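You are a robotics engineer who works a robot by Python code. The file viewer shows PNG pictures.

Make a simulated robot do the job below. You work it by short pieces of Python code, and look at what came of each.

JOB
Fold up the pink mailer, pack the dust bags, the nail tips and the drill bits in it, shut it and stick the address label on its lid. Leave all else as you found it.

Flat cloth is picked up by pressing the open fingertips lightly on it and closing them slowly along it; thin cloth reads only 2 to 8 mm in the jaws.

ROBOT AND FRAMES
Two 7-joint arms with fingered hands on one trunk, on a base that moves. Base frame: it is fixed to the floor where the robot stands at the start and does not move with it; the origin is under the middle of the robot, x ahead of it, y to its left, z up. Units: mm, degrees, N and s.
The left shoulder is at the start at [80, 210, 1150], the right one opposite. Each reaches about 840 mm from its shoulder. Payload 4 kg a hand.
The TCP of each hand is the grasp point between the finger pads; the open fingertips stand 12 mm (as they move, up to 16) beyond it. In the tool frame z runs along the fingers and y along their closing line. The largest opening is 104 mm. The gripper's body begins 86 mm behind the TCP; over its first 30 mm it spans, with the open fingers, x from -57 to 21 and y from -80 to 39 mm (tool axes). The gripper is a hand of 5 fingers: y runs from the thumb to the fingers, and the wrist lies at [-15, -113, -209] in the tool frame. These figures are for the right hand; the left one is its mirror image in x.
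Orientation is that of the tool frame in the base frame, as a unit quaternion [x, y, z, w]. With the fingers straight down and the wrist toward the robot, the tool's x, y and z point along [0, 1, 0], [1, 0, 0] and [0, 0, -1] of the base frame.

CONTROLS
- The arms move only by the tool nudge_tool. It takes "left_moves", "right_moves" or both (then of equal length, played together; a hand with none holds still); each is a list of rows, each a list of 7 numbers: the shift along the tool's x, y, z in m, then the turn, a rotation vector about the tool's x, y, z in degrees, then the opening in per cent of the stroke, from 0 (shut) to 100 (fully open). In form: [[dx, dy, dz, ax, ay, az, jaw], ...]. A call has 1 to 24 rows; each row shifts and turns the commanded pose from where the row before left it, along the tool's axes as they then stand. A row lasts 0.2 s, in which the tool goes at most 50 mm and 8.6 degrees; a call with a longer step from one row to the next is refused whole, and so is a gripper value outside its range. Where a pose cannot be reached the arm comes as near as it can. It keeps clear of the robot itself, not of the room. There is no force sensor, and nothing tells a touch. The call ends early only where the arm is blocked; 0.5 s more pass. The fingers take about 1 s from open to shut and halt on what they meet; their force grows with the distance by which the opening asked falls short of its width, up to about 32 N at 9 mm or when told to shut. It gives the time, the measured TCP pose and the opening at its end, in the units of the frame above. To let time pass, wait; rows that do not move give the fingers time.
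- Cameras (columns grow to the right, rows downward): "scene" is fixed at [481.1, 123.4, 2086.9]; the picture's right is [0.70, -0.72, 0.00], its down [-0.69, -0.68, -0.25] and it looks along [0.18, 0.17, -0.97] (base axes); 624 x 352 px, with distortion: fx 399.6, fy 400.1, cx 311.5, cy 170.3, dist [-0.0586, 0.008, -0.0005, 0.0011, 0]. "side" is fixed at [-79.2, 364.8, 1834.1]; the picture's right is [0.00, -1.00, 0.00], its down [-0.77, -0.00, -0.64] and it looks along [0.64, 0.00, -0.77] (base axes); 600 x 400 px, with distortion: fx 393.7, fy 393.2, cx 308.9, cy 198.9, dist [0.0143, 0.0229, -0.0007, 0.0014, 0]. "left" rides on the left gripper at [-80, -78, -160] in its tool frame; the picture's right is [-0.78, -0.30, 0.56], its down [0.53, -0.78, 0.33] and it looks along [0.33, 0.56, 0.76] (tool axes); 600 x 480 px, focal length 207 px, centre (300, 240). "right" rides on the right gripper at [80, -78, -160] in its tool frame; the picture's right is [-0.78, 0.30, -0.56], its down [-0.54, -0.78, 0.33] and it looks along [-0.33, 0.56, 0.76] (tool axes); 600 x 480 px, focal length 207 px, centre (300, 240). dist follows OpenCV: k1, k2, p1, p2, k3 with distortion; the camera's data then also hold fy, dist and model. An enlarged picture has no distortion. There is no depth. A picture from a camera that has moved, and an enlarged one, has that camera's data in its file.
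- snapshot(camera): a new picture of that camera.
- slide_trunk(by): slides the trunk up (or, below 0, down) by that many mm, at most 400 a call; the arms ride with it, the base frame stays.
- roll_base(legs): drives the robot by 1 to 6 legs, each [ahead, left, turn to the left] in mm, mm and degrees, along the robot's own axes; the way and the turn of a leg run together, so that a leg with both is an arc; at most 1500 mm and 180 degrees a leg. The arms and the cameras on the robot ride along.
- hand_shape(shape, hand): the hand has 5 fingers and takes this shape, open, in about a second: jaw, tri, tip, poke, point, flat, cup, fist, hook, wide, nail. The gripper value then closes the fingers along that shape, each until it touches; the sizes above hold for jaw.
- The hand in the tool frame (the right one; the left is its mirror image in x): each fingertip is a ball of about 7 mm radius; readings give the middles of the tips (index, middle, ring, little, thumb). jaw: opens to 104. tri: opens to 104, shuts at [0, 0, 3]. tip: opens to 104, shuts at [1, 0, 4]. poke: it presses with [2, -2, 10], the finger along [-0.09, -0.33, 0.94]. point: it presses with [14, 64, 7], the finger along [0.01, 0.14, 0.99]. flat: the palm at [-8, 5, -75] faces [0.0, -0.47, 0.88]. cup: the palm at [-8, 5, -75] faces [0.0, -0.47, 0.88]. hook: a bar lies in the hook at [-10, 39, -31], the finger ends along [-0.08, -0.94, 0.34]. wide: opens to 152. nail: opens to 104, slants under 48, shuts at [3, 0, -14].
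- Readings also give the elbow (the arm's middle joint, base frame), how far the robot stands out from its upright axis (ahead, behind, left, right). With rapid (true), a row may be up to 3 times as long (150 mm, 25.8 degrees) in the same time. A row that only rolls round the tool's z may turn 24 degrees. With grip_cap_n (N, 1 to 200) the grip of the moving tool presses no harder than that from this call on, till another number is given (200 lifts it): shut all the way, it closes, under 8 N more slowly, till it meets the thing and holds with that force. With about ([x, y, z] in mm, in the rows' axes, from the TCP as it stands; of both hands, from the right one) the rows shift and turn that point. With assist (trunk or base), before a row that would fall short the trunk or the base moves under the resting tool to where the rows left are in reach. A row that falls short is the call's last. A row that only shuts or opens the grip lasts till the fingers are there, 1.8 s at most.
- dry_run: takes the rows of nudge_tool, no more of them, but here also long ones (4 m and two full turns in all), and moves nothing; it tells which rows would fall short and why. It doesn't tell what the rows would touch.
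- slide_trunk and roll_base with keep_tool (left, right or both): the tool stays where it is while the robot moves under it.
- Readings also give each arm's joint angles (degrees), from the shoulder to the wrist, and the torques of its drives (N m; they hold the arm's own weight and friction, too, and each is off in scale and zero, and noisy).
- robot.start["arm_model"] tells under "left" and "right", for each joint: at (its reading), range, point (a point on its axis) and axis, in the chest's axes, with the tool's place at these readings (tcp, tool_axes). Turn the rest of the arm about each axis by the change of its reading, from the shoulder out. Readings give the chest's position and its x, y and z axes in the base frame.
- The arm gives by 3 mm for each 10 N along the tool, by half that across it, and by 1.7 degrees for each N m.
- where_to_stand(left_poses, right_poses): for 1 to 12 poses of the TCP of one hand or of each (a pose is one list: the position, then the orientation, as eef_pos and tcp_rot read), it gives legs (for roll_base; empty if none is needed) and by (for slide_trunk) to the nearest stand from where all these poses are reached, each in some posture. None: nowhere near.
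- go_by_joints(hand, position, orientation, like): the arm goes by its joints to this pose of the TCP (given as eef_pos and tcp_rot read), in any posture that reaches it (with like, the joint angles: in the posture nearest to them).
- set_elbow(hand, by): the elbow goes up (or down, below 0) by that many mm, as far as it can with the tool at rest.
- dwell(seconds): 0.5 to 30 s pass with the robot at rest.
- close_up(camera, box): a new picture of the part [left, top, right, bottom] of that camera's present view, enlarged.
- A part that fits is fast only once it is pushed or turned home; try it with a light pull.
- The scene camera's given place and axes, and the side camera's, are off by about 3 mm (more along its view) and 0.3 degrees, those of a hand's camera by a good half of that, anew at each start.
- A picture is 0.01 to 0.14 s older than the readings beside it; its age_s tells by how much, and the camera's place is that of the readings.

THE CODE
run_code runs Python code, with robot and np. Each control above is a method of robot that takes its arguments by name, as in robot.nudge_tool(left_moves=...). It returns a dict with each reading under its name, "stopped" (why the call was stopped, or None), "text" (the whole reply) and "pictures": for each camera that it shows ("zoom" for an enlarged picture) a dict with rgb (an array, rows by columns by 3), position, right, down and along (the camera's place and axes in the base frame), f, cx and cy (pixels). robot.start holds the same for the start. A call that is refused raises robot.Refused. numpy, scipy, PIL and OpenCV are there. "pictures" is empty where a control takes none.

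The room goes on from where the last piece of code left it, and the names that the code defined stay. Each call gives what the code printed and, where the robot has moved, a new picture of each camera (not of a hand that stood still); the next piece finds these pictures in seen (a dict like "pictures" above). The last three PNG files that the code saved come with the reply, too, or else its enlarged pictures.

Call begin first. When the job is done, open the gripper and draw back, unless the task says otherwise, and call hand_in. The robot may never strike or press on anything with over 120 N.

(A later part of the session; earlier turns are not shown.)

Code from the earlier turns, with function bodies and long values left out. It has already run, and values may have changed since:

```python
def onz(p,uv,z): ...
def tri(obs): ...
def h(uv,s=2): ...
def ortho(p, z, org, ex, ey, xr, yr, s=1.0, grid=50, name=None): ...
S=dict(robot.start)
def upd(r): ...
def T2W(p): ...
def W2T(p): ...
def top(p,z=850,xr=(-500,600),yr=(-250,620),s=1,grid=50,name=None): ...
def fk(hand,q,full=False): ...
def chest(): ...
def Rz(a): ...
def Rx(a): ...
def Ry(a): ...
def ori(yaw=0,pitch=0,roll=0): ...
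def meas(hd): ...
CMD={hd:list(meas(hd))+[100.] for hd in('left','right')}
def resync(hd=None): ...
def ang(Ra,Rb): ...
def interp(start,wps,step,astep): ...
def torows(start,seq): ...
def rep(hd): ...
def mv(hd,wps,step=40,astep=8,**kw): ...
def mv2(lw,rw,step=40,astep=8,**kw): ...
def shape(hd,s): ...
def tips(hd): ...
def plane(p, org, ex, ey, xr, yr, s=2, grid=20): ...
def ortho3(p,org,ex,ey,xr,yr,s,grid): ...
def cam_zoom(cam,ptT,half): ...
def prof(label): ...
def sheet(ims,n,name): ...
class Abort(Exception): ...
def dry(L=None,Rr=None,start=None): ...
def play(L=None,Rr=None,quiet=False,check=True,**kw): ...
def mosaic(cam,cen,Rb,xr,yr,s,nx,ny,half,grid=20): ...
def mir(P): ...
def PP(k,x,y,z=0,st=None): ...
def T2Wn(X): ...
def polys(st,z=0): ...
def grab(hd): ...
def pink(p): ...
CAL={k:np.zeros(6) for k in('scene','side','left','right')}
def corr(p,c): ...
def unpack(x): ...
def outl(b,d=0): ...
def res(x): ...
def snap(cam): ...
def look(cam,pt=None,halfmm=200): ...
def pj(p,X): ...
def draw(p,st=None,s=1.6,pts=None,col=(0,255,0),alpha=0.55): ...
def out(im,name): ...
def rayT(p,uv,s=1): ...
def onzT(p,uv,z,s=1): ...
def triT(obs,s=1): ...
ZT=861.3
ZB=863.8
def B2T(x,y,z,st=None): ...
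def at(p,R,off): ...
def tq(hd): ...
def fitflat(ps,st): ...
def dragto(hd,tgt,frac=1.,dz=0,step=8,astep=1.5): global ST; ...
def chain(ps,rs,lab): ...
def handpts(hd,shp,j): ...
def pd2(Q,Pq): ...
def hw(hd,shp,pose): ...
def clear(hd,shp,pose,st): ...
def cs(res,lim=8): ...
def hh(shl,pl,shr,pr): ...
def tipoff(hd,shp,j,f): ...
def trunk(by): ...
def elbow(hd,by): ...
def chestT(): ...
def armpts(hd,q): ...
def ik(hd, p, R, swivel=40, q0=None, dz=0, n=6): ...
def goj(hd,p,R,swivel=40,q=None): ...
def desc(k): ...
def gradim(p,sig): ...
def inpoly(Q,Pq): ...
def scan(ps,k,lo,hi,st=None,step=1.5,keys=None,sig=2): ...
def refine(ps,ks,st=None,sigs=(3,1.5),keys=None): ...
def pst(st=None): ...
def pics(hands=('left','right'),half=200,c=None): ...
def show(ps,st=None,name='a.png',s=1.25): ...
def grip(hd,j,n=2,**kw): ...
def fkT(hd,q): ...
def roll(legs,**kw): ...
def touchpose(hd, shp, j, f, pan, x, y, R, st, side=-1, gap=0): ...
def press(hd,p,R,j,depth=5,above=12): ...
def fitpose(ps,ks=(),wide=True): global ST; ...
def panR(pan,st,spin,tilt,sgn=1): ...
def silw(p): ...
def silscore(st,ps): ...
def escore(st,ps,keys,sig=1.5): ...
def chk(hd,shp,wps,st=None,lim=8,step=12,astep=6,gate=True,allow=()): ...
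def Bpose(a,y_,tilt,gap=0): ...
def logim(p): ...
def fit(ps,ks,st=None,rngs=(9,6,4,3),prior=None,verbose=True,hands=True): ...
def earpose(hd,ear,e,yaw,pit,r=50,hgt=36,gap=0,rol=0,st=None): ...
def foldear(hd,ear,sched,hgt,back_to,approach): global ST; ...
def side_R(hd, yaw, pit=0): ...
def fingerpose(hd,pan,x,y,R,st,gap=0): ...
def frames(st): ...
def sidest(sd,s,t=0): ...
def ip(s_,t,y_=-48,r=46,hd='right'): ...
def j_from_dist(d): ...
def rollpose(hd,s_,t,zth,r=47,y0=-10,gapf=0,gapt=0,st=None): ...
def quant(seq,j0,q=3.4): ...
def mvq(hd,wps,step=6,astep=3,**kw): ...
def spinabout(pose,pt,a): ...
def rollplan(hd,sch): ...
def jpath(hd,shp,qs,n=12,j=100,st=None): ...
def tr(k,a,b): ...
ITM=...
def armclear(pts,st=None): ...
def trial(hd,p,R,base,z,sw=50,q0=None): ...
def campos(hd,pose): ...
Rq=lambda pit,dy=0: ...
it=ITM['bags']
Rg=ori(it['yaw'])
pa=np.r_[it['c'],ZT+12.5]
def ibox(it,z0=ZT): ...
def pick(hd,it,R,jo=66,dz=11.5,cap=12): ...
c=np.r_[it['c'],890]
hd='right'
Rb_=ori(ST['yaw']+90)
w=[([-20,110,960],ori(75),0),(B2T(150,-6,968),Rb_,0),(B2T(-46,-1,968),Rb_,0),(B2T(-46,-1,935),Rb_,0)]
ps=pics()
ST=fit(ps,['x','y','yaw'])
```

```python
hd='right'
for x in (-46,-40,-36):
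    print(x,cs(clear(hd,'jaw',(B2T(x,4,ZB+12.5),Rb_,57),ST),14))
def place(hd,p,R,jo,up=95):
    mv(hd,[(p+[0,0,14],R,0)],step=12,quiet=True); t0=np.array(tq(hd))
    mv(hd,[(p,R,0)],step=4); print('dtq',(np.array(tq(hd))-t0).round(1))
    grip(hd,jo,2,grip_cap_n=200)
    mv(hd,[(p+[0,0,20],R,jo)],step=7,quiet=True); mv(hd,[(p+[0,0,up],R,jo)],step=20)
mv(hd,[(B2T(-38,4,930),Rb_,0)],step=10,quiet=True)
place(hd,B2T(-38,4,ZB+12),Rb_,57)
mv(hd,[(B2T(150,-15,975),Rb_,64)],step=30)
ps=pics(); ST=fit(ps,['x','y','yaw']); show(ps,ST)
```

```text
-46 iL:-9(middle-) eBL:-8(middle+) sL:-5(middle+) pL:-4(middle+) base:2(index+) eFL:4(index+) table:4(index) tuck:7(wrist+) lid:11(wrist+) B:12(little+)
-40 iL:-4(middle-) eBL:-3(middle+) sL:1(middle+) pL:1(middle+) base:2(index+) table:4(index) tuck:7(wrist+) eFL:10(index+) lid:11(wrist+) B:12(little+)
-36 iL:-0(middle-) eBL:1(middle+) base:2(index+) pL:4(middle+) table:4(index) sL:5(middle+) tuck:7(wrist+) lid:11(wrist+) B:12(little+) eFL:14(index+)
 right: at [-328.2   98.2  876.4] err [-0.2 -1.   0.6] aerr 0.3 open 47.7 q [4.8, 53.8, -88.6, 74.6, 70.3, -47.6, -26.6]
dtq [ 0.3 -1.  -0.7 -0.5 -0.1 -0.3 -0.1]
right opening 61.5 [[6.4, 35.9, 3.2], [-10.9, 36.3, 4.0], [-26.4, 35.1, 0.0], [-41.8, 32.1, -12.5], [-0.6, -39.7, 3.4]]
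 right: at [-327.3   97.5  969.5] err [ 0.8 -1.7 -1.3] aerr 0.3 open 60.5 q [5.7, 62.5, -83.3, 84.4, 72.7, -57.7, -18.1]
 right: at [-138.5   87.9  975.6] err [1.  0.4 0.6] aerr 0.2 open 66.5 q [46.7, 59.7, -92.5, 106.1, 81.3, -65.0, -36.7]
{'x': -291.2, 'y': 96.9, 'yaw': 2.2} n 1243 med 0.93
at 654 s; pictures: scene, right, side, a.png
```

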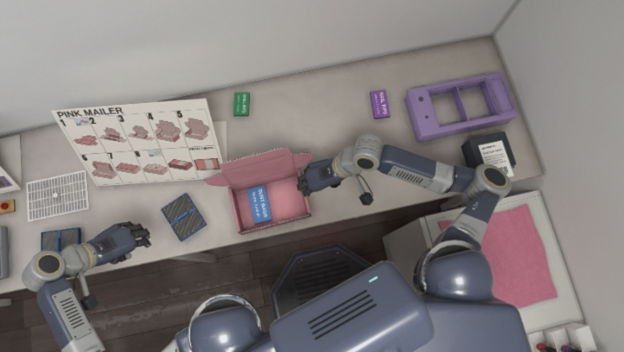

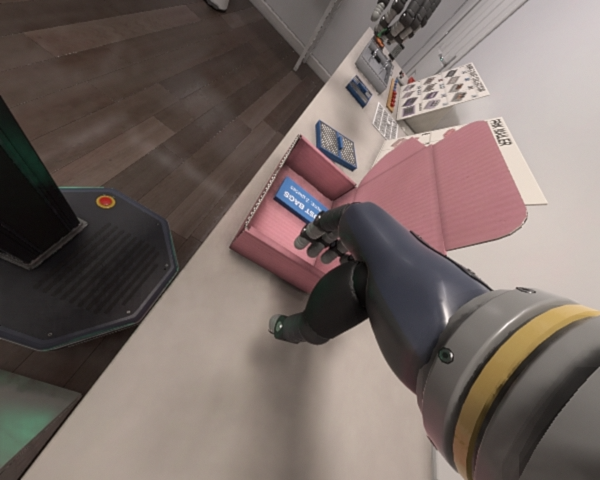

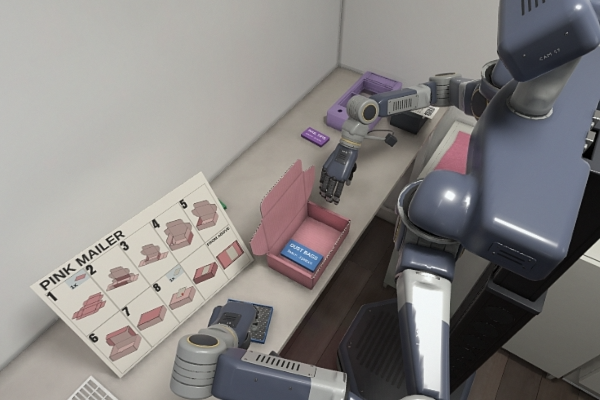

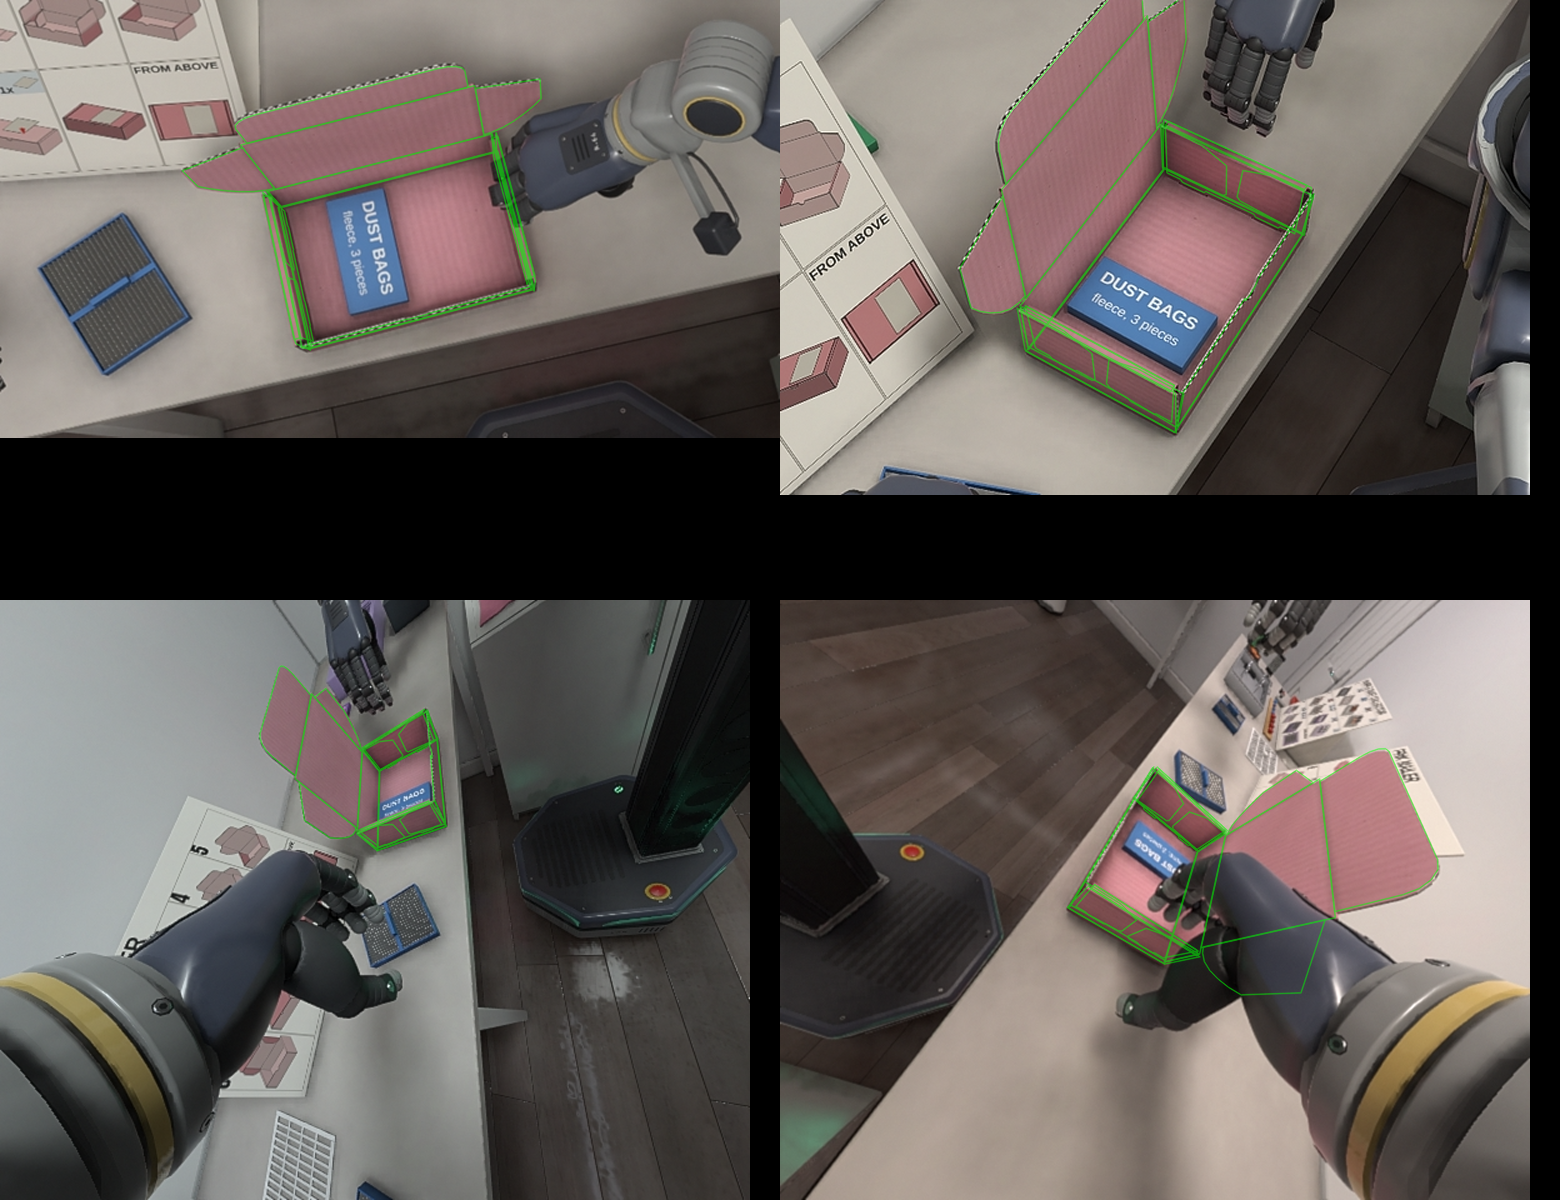

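```python
hd='right'; it=ITM['tips']; Rg=ori(it['yaw']); pa=np.r_[it['c'],ZT+12.5]
mv(hd,[([20,120,975],Rg,64)],step=30)
roll([[55,0,0]])
w=[(pa+[-10,0,90],Rg,64),(pa+[0,0,40],Rg,64)]
chk(hd,'jaw',w,lim=30)
mv(hd,w,step=25)
print(W2T(S['right_elbow']),cs(armclear(armpts(hd,S['right_joint angles'])),80))
c=np.r_[it['c'],875]
ps=[look('scene',c,90),look('side',c,90),look('right',c,90),look('right')]
sheet([draw(p,None,1.25,pts=np.vstack([ibox(it),tips(hd)])) for p in ps],2,'a.png')
```

```text
right: at [ 20.6 119.9 974. ] err [ 0.6 -0.1 -1. ] aerr 0.1 open 66.6 q [71.3, 62.0, -90.8, 100.4, 93.5, -73.8, -59.2]
base [-174.6 -224.9    0. ] 0.5
right path clear: housing:27(thumb)
 right: at [120.8 339.  911.4] err [-0.7 -0.5 -2.4] aerr 0.1 open 66.6 q [42.4, 66.5, -77.6, 38.3, 103.5, -80.3, -95.4]
[ 234.6   43.1 1172. ]
at 659 s; pictures: scene, right, left, side, a.png
```

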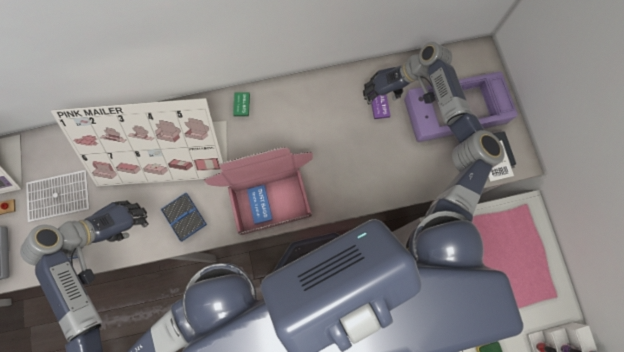

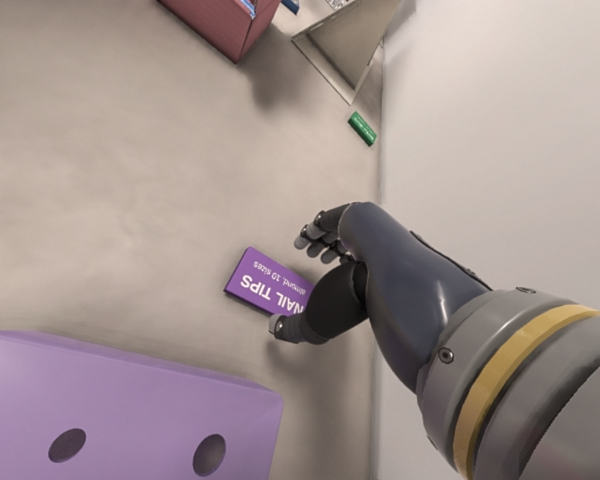

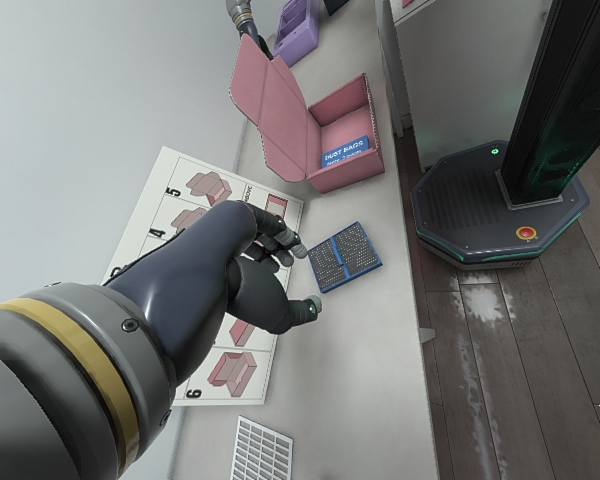

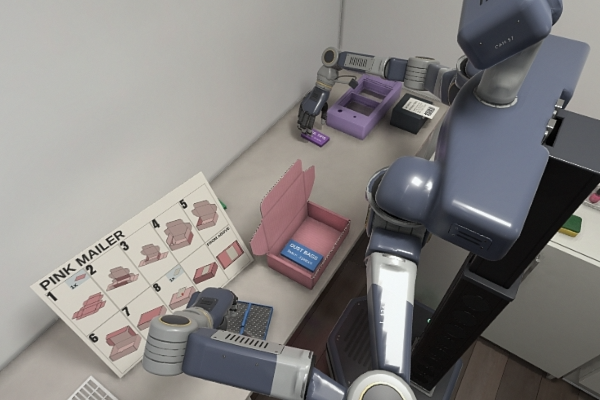

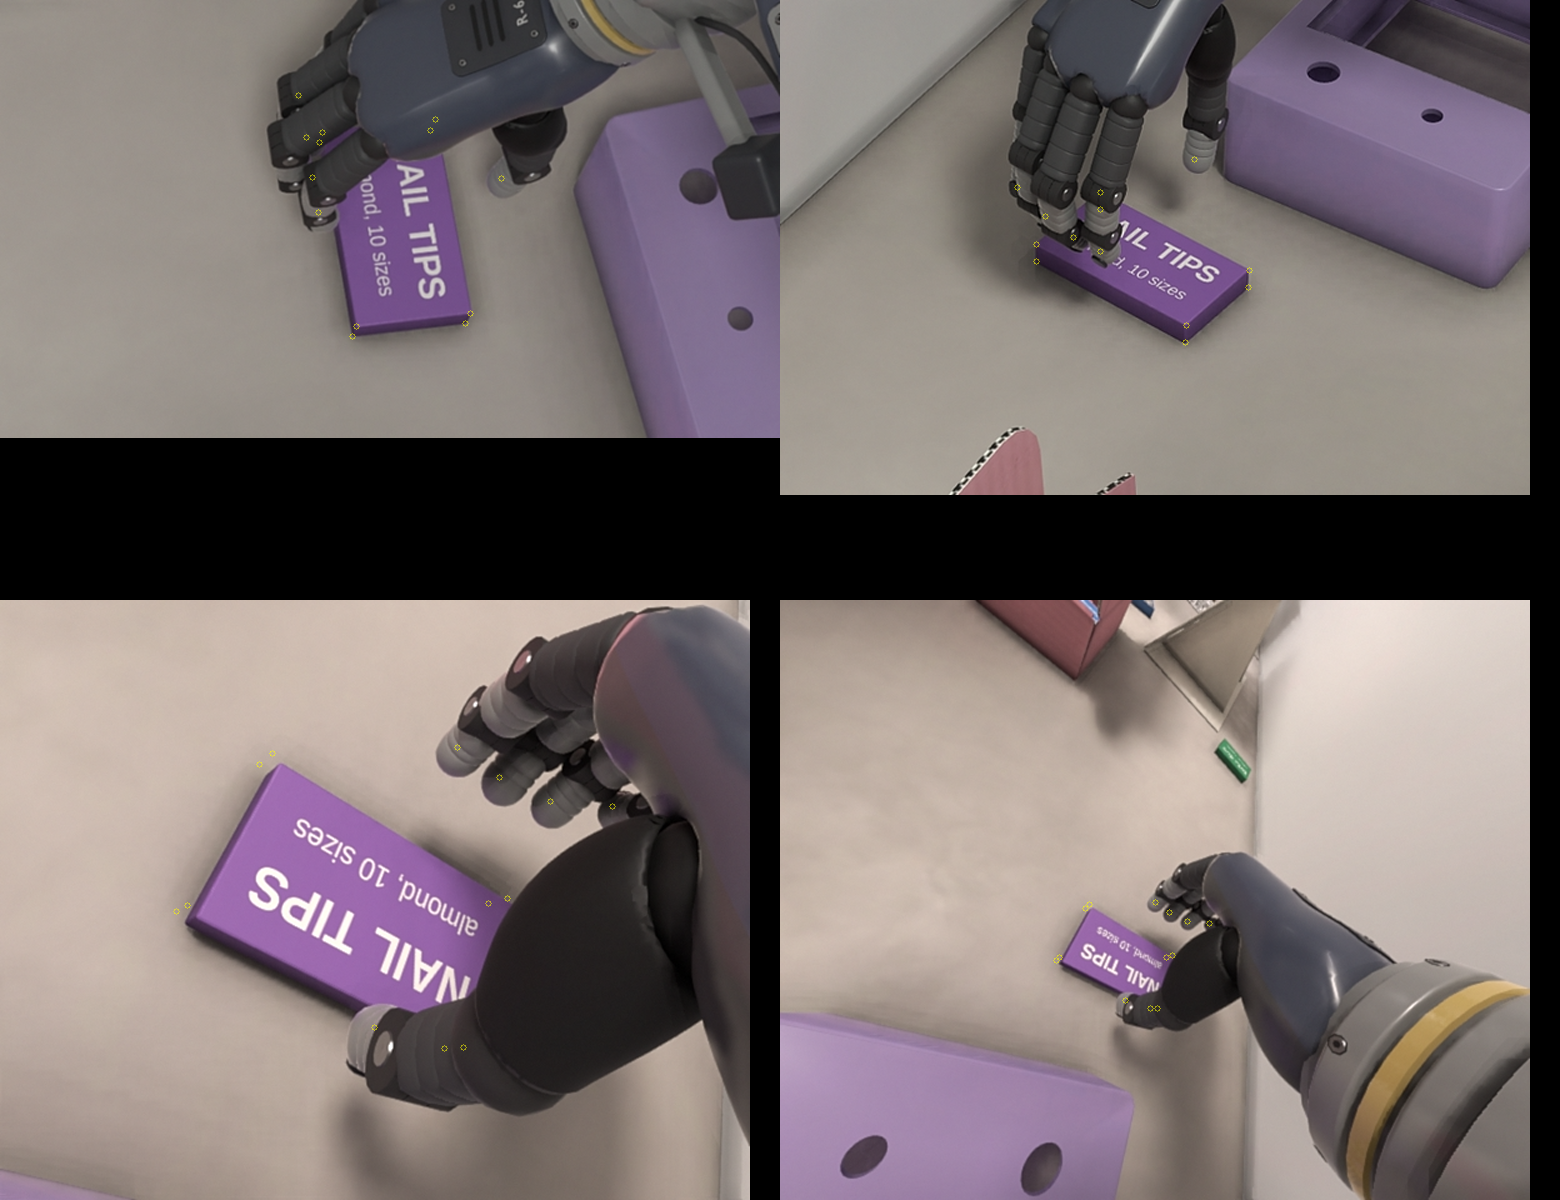

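```python
it['c']=it['c']+[3,0.5]
pick(hd,it,Rg,jo=64,dz=11)
c=np.r_[it['c'],890]
ps=[look('scene',c,90),look('side',c,90),look('right',c,90),look('right')]
sheet([draw(p,None,1.25,pts=np.vstack([ibox(it,ZT+24)])) for p in ps],2,'a.png')
```

```text
right: at [125.1 340.5 871.7] err [-0.1 -0.  -0.6] aerr 0.1 open 66.6 q [38.4, 63.7, -76.1, 29.5, 102.9, -78.6, -102.0]
dtq [-0.2 -0.7 -0.2 -0.1 -0.2  0.1 -0. ] [867.9 867.7 871.6 883.6 868.9]
right opening 46.6 [[6.8, 28.9, 3.6], [-11.1, 30.3, 4.4], [-27.6, 28.3, 0.2], [-42.4, 27.0, -12.5], [-0.3, -32.1, 2.7]]
[867.9 867.1 871.3 884.  868.8]
 right: at [126.1 340.4 895.6] err [ 0.9 -0.1 -0.7] aerr 0.2 open 45.3 q [41.0, 66.0, -78.4, 34.8, 104.5, -79.5, -98.2]
at 665 s; pictures: scene, right, side, a.png
```

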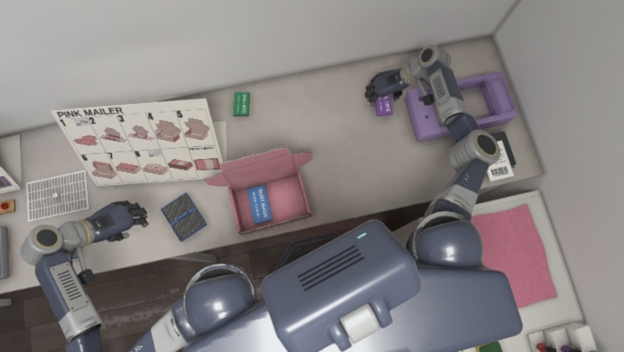

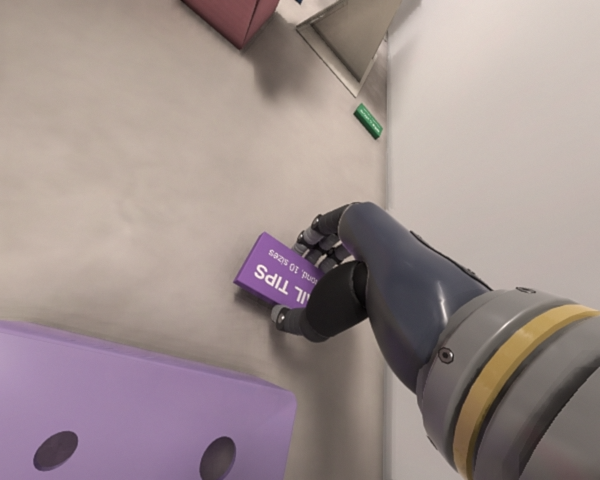

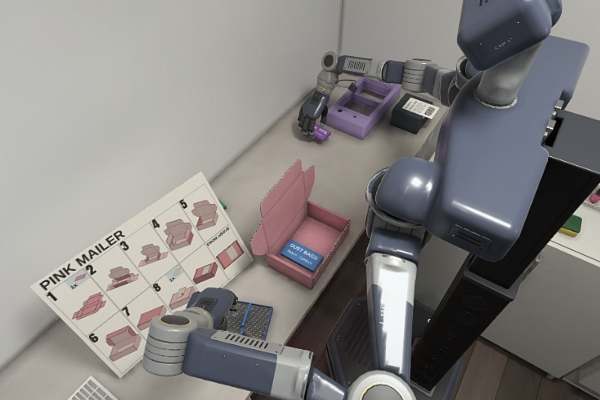

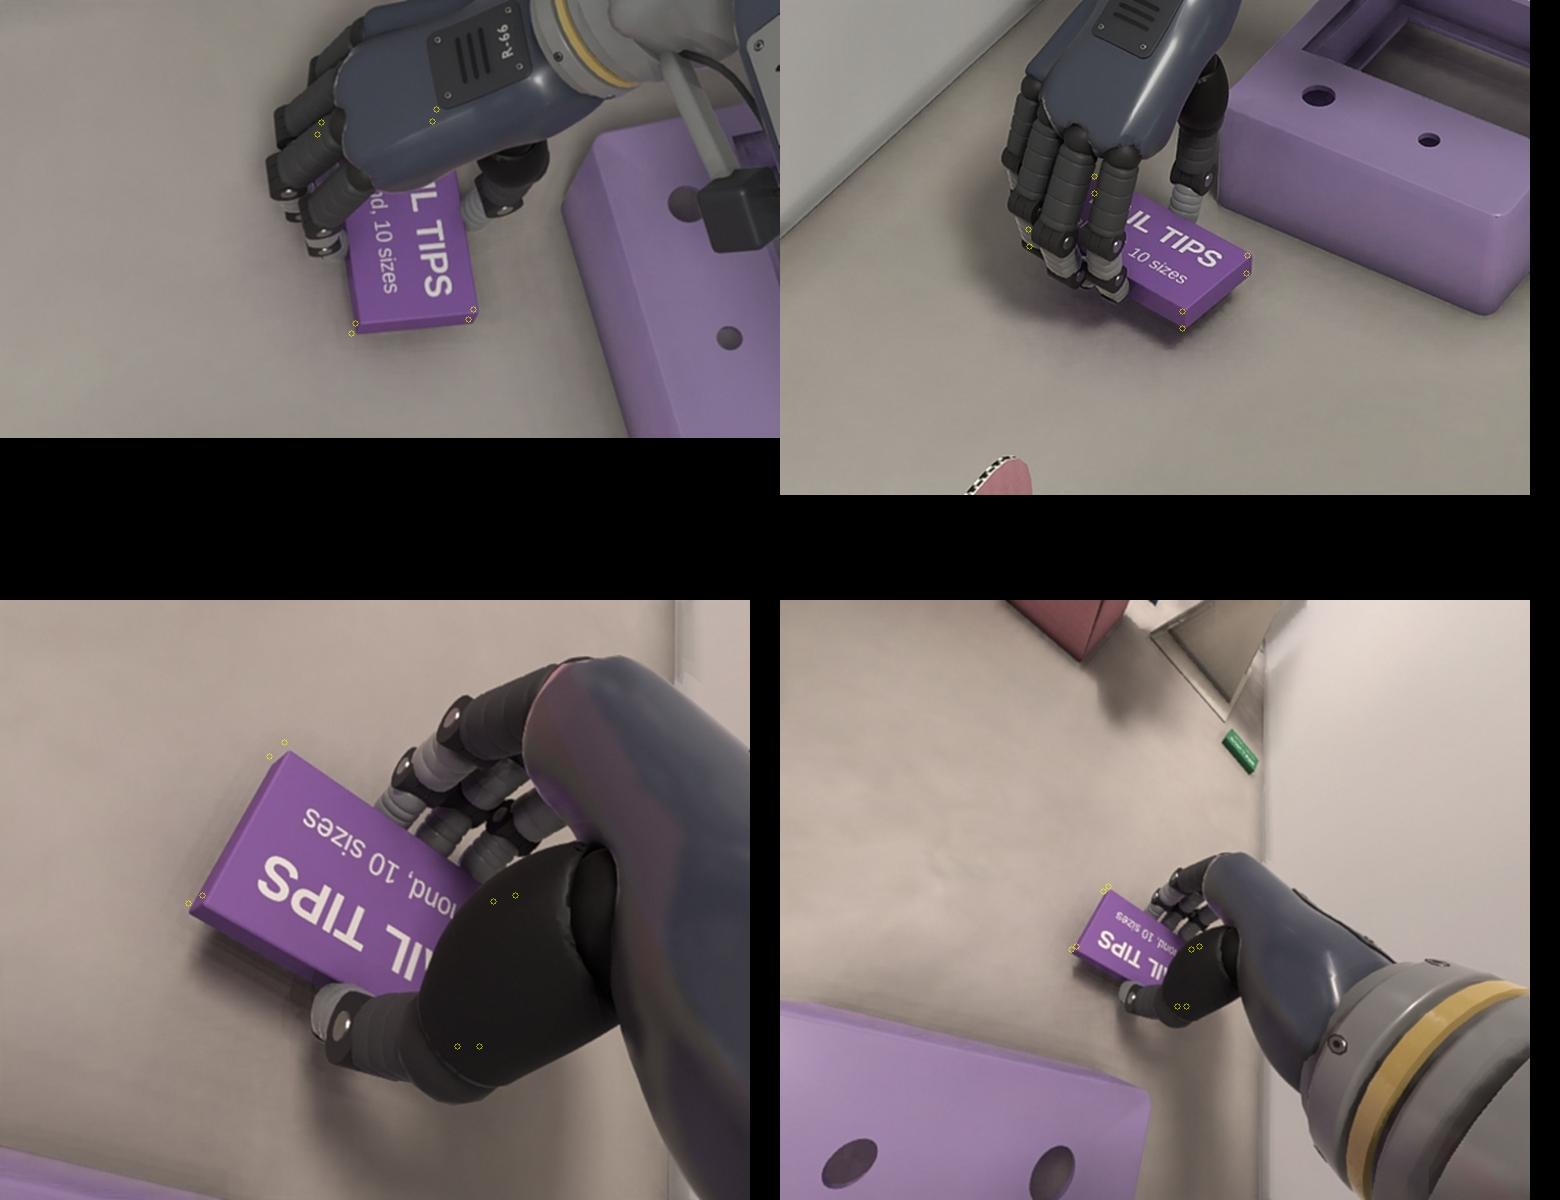

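```python
hd='right'
Rb_=ori(ST['yaw']+90)
for x in (38,42,46): print(x,cs(clear(hd,'jaw',(B2T(x,2,ZB+11.5),Rb_,54),ST),14))
mv(hd,[([90,300,915],Rg,0),([20,200,935],Rg,0)],step=20,astep=5)
roll([[-45,0,0]])
w=[([-30,100,962],Rb_,0),(B2T(150,-6,968),Rb_,0),(B2T(40,0,968),Rb_,0),(B2T(40,2,920),Rb_,0)]
chk(hd,'jaw',[(a,b,48) for a,b,c in w],lim=20)
mv(hd,w,step=20,astep=5)
ps=pics(); ST=fit(ps,['x','y','yaw']); show(ps,ST)
```

```text
38 base:1(index+) table:3(index) iR:12(thumb-) pR:13(thumb-) lid:14(little+) B:14(little+)
42 base:1(index+) table:3(index) iR:8(thumb-) pR:9(thumb-) eFR:11(thumb+) eBR:12(thumb+) sR:13(thumb+) lid:14(little+) B:14(little+)
46 base:1(index+) table:3(index) iR:4(thumb-) pR:5(thumb-) eFR:7(thumb+) eBR:8(thumb+) sR:9(thumb+) lid:14(little+) B:14(little+)
 right: at [ 18.8 200.8 934.2] err [-1.2  0.8 -0.8] aerr 0.2 open 44.3 q [66.7, 58.1, -91.3, 91.1, 91.0, -71.6, -64.8]
base [-174.1 -273.2    0. ] 0.4000000000000057
right path clear: lid:16(little+) iR:17(thumb-) pR:17(thumb-) B:18(little+)
 right: at [-251.7   99.2  919.1] err [-0.4 -1.2 -0.9] aerr 0.2 open 44.8 q [23.1, 53.2, -90.3, 91.4, 69.9, -56.9, -28.6]
{'x': -291.0, 'y': 97.0, 'yaw': 2.4} n 908 med 1.08
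at 673 s; pictures: scene, right, left, side, a.png
```

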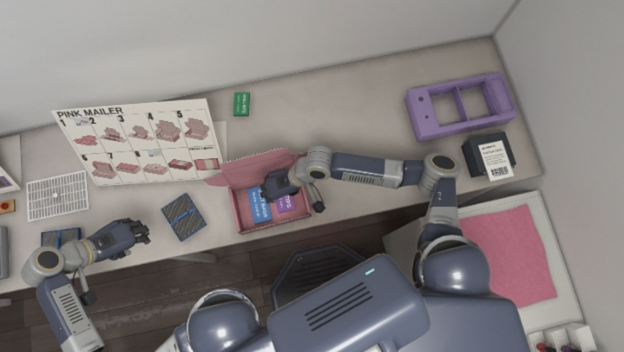

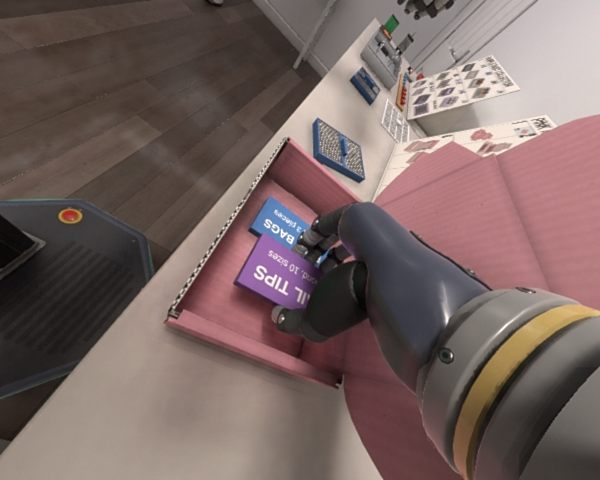

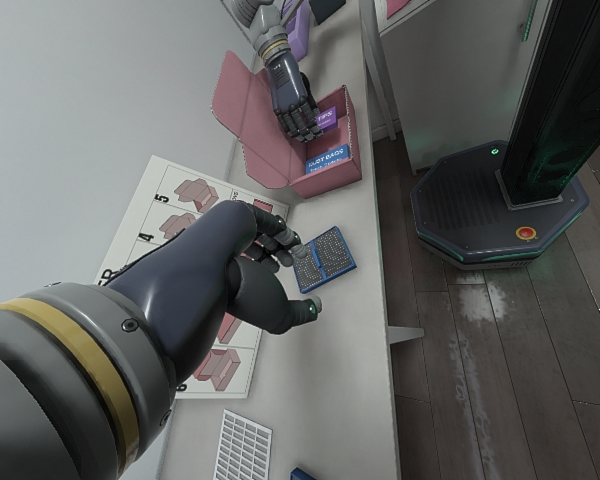

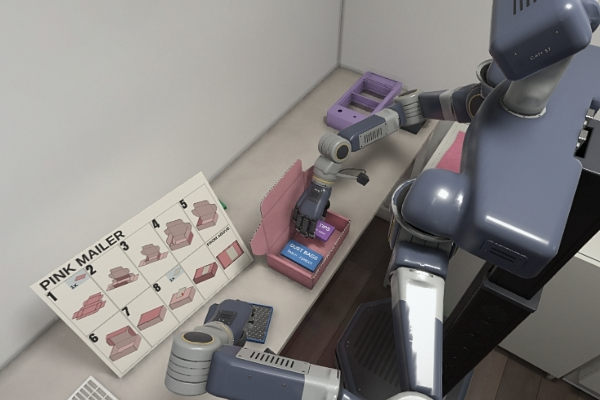

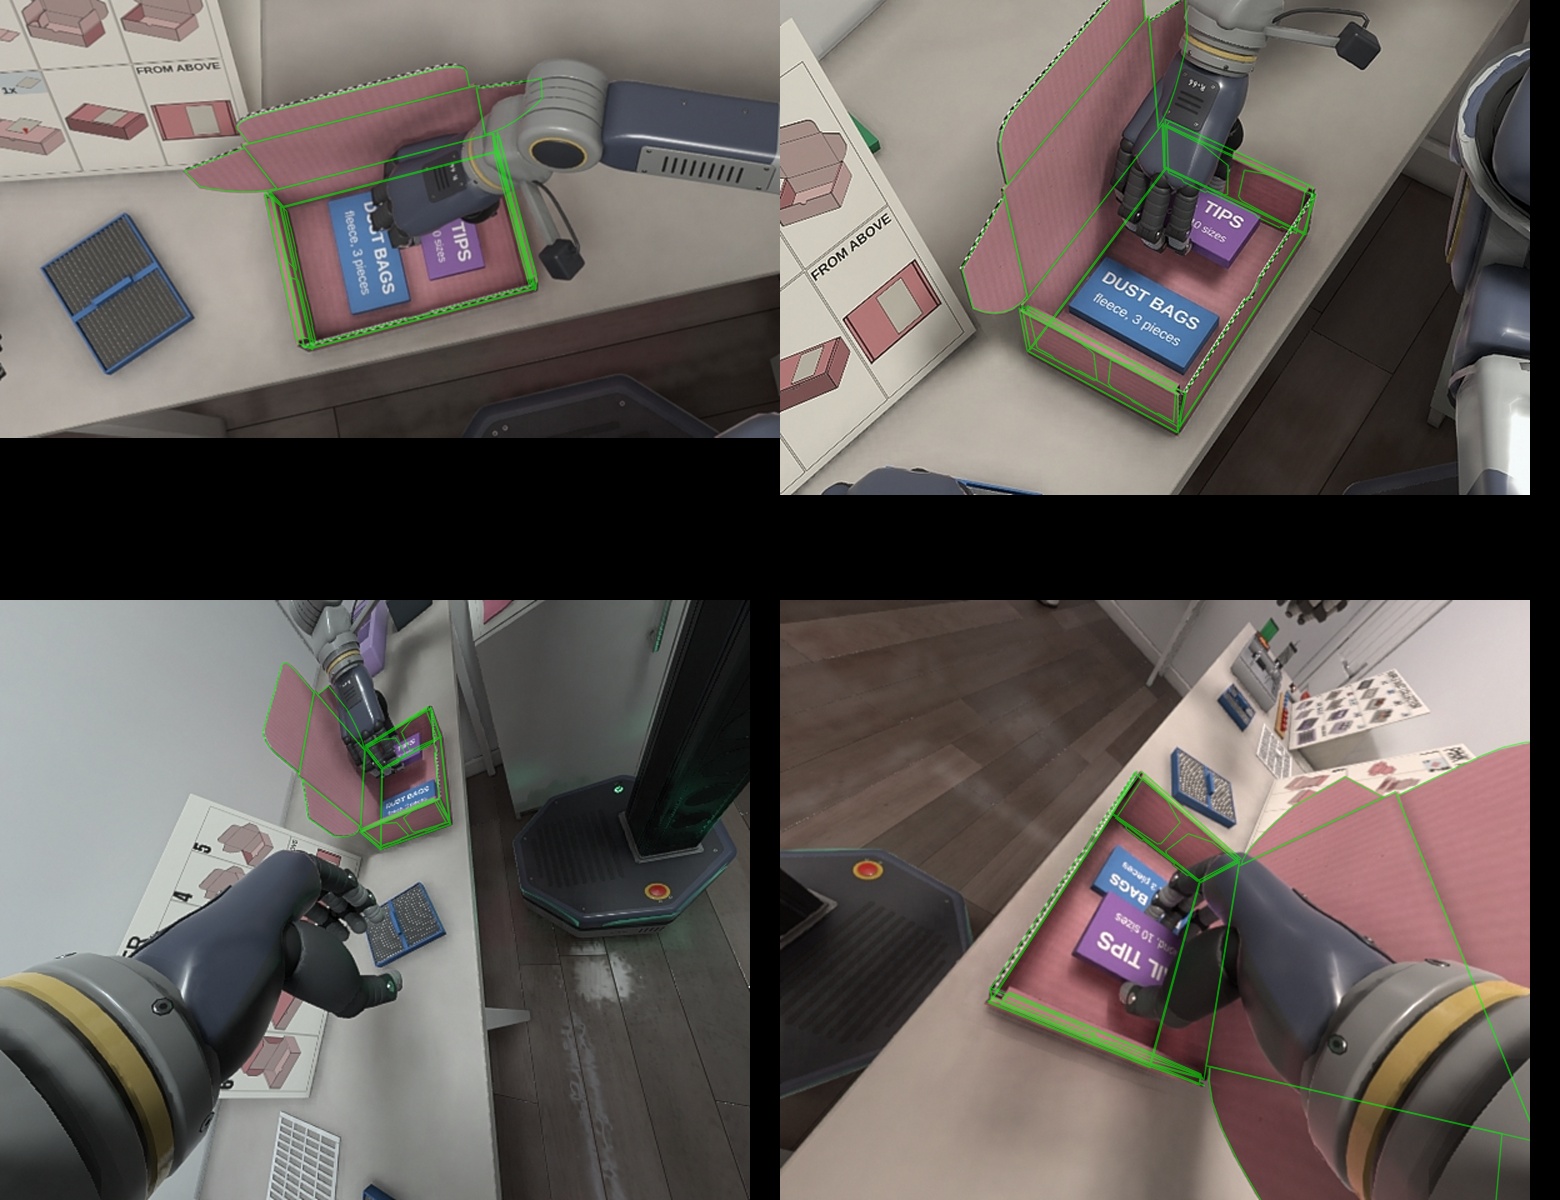

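```python
place(hd,B2T(41,2,ZB+11.5),Rb_,53)
mv(hd,[(B2T(150,-15,975),Rb_,62),([-30,110,975],Rb_,62)],step=30)
ps=pics(); ST=fit(ps,['x','y','yaw']); show(ps,ST)
it=ITM['drill']
for ro in (0,-6):
    pose=(np.r_[it['c']+[0,-3],ZT+12],ori(it['yaw'],0,ro),62); print(ro,cs(clear('right','jaw',pose,ST),40))
    for base in [(-174,-190),(-230,-190)]:
        for z in (1220,1250): trial('right',pose[0],pose[1],base,z,60)
```

```text
right: at [-251.   101.8  875. ] err [-0.8  1.1 -0.3] aerr 0.2 open 44.5 q [23.4, 49.4, -93.5, 86.1, 69.0, -52.1, -33.5]
dtq [ 0.4  0.5 -0.1  0.5  0.1 -0.1  0. ]
right opening 55.6 [[4.8, 33.7, 4.0], [-11.4, 33.5, 3.7], [-27.8, 34.4, 0.4], [-41.5, 30.5, -11.5], [-0.5, -38.3, 2.7]]
 right: at [-249.9   99.6  969.9] err [ 0.2 -1.1 -0.4] aerr 0.2 open 55.2 q [22.6, 58.2, -86.1, 96.2, 72.8, -62.0, -24.1]
 right: at [-30.1 111.3 974.8] err [-0.1  1.3 -0.2] aerr 0.3 open 62.4 q [64.9, 59.8, -90.7, 103.5, 91.1, -74.7, -57.2]
{'x': -291.5, 'y': 96.8, 'yaw': 2.2} n 1230 med 1.08
0 table:2(index) wall:14(little) sheet:32(index) plate:39(index)
(-174, -190) 1220 q [-22.  75. -61.   6.  93. -56. -64.] e 5.6 sw 60 elb [ -54.  165. 1134.] wall:40(arm) dR:59(arm)
(-174, -190) 1250 q [-22.  72. -61.   6.  94. -52. -66.] e 10.5 sw 60 elb [ -53.  160. 1149.] wall:48(arm)
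(-230, -190) 1220 q [-11.  72. -62.  19.  91. -60. -62.] e 0.0 sw 60 elb [ -55.  172. 1118.] wall:31(arm) dR:53(arm)
(-230, -190) 1250 q [-14.  71. -62.  11.  94. -58. -68.] e 0.0 sw 60 elb [ -71.  168. 1143.] wall:31(arm)
-6 table:1(index) wall:18(little) sheet:26(index) plate:38(index)
(-174, -190) 1220 q [-18.  73. -62.  16.  86. -53. -59.] e 0.0 sw 60 elb [ -37.  166. 1122.] wall:53(arm) dR:57(arm)
(-174, -190) 1250 q [-22.  72. -61.   7.  91. -50. -66.] e 0.0 sw 60 elb [ -56.  159. 1149.] wall:53(arm)
(-230, -190) 1220 q [ -6.  69. -64.  31.  84. -55. -55.] e 0.0 sw 60 elb [ -31.  168. 1103.] dR:51(arm) wall:53(arm)
(-230, -190) 1250 q [ -8.  67. -64.  26.  86. -52. -60.] e 0.0 sw 60 elb [ -40.  164. 1125.] wall:53(arm) dR:56(arm)
at 681 s; pictures: scene, right, side, a.png
```

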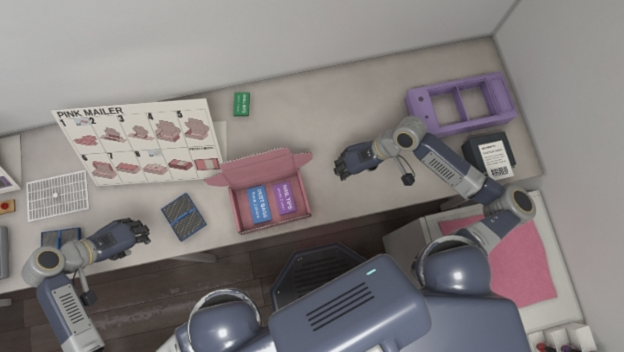

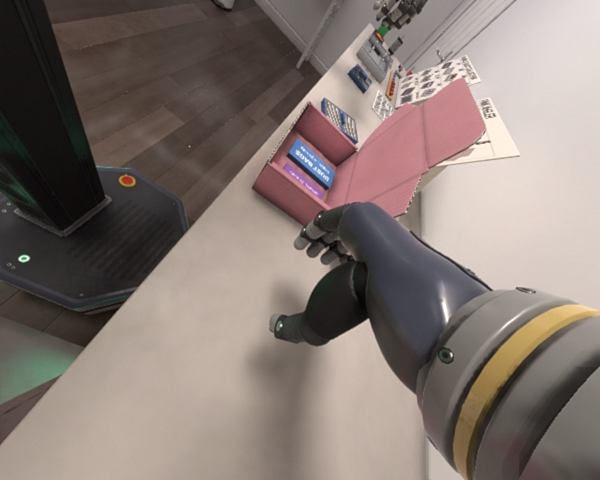

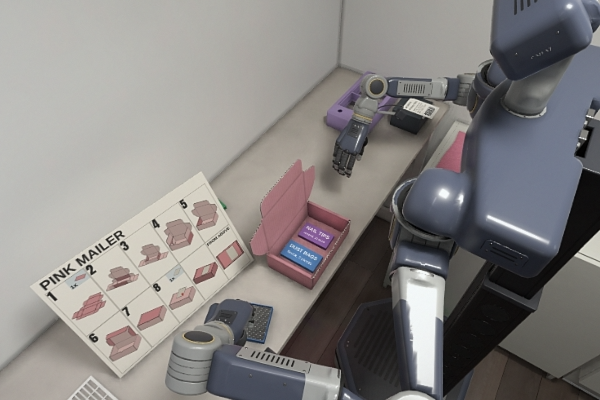

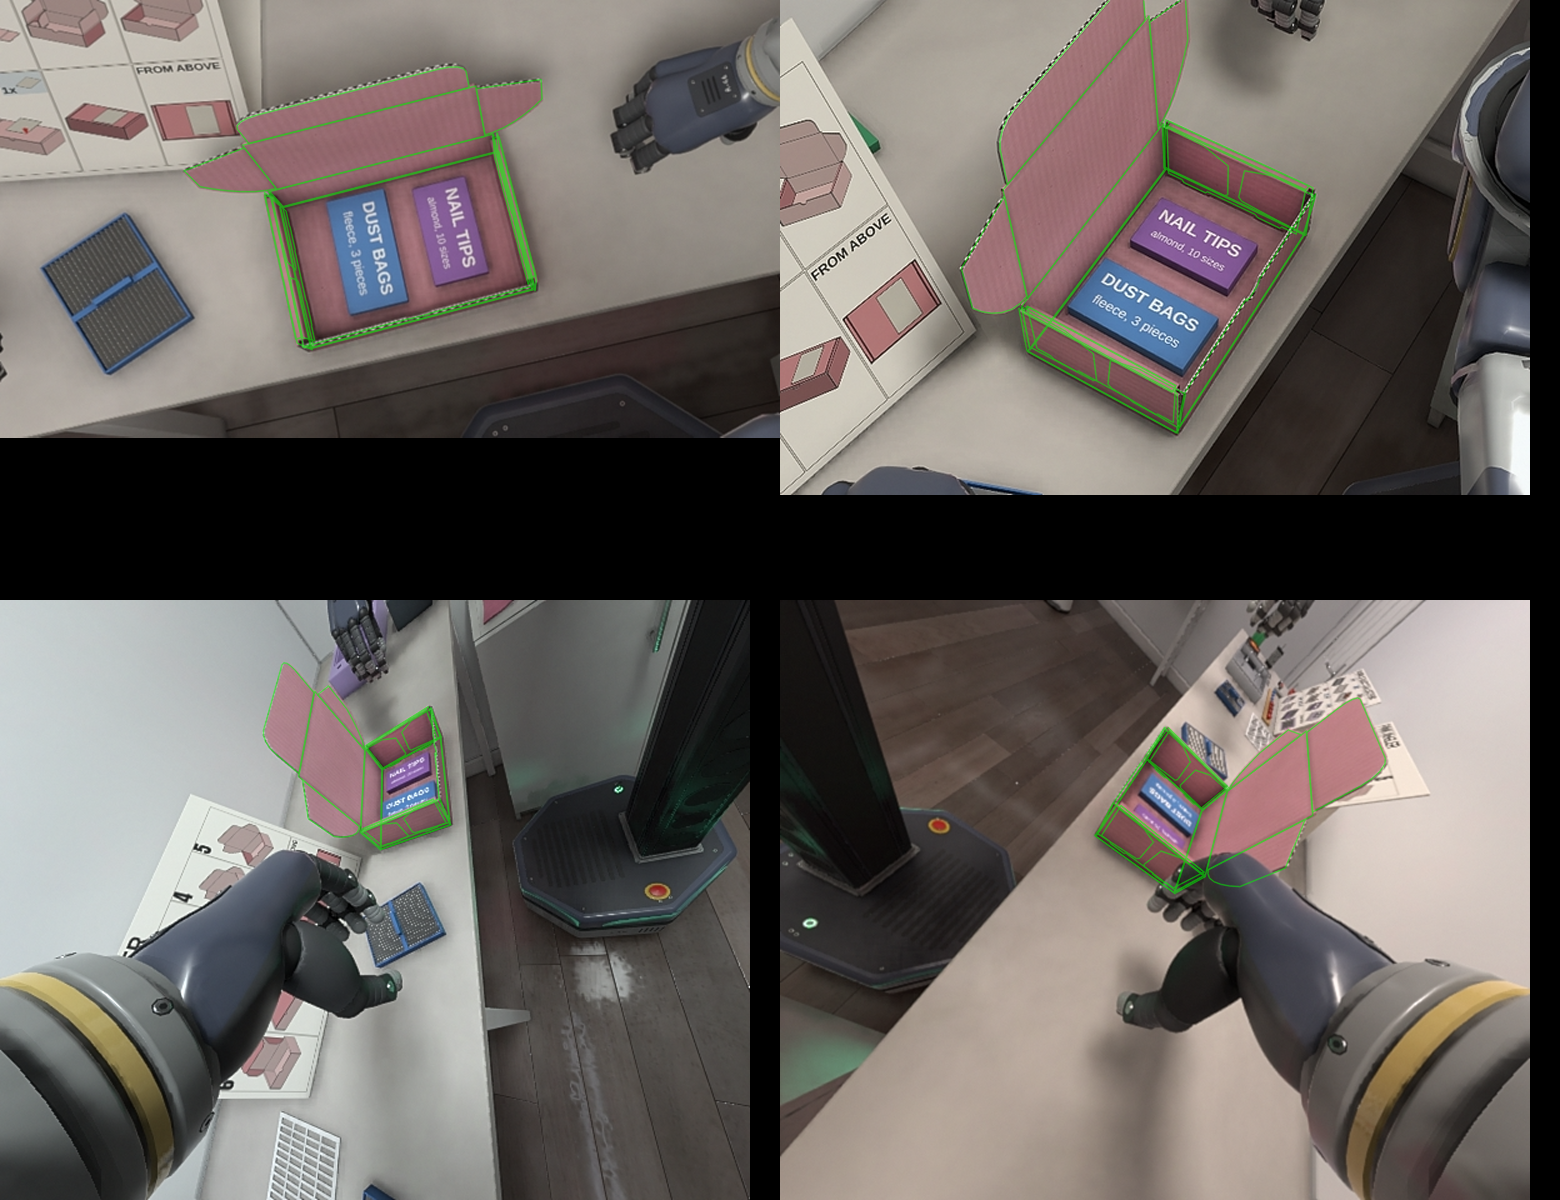

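```python
pl=corr(seen['left'],CAL['left']) if 'left' in seen else snap('left')
print('trestle foot',onzT(ps[2],(527,418),0,1.25))
hd='right'; it=ITM['drill']; Rg=ori(it['yaw'],0,-3); pa=np.r_[it['c']+[-0.5,-3],ZT+12.5]
mv(hd,[([70,220,985],ori(78),62)],step=30)
trunk(-45)
roll([[88,55,0]])
rep('left')
w=[([-130,420,945],Rg,62),(pa+[20,0,55],Rg,62),(pa+[0,0,38],Rg,62)]
chk(hd,'jaw',w,lim=40)
mv(hd,w[:1],step=25)
print(W2T(S['right_elbow']),cs(armclear(armpts(hd,S['right_joint angles'])),80))
mv(hd,w[1:],step=20)
print(W2T(S['right_elbow']),cs(armclear(armpts(hd,S['right_joint angles'])),80))
c=np.r_[it['c'],875]
ps=[look('scene',c,90),look('side',c,140),look('right',c,90),look('right')]
sheet([draw(p,None,1.25,pts=np.vstack([ibox(it),tips(hd)])) for p in ps],2,'a.png')
```

```text
trestle foot [-705.5   31.8    0. ]
 right: at [ 70.7 221.8 982.9] err [ 0.7  1.8 -2.1] aerr 0.4 open 62.4 q [60.6, 65.4, -80.7, 78.4, 97.7, -76.9, -65.6]
 left: at [-640.6   25.7 1015.2] err [-0.9  1.1 -0.1] aerr 0.1 open 37.2 q [106.2, 82.4, -87.1, 86.1, 119.3, -89.4, -85.4]
 right: at [ 71.6 219.7 938.8] err [ 1.6 -0.3 -1.2] aerr 0.5 open 62.4 q [60.7, 65.4, -81.0, 78.4, 97.8, -76.7, -65.8]
base [-227.1 -180.8    0. ] 0.4000000000000057
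 left: at [-696.2  115.5 1015. ] err [0. 0. 0.] aerr 0.0 open 37.2 q [106.2, 82.4, -87.1, 86.1, 119.3, -89.4, -85.4]
right path clear: wall:16(little) sheet:29(index) table:40(index)
 right: at [-131.3  418.   944.8] err [-1.3 -2.  -0.2] aerr 0.4 open 62.4 q [28.4, 70.8, -76.5, 56.6, 96.0, -66.4, -59.1]
[ 133.7  136.6 1144.4] wall:62(arm)
 right: at [-325.4  436.4  912.5] err [-2.9 -1.1  0.7] aerr 0.4 open 62.4 q [-4.7, 72.0, -73.4, 31.1, 94.2, -55.8, -54.3]
[ -26.   180.2 1153.5] wall:44(arm)
at 692 s; pictures: scene, right, left, side, a.png
```

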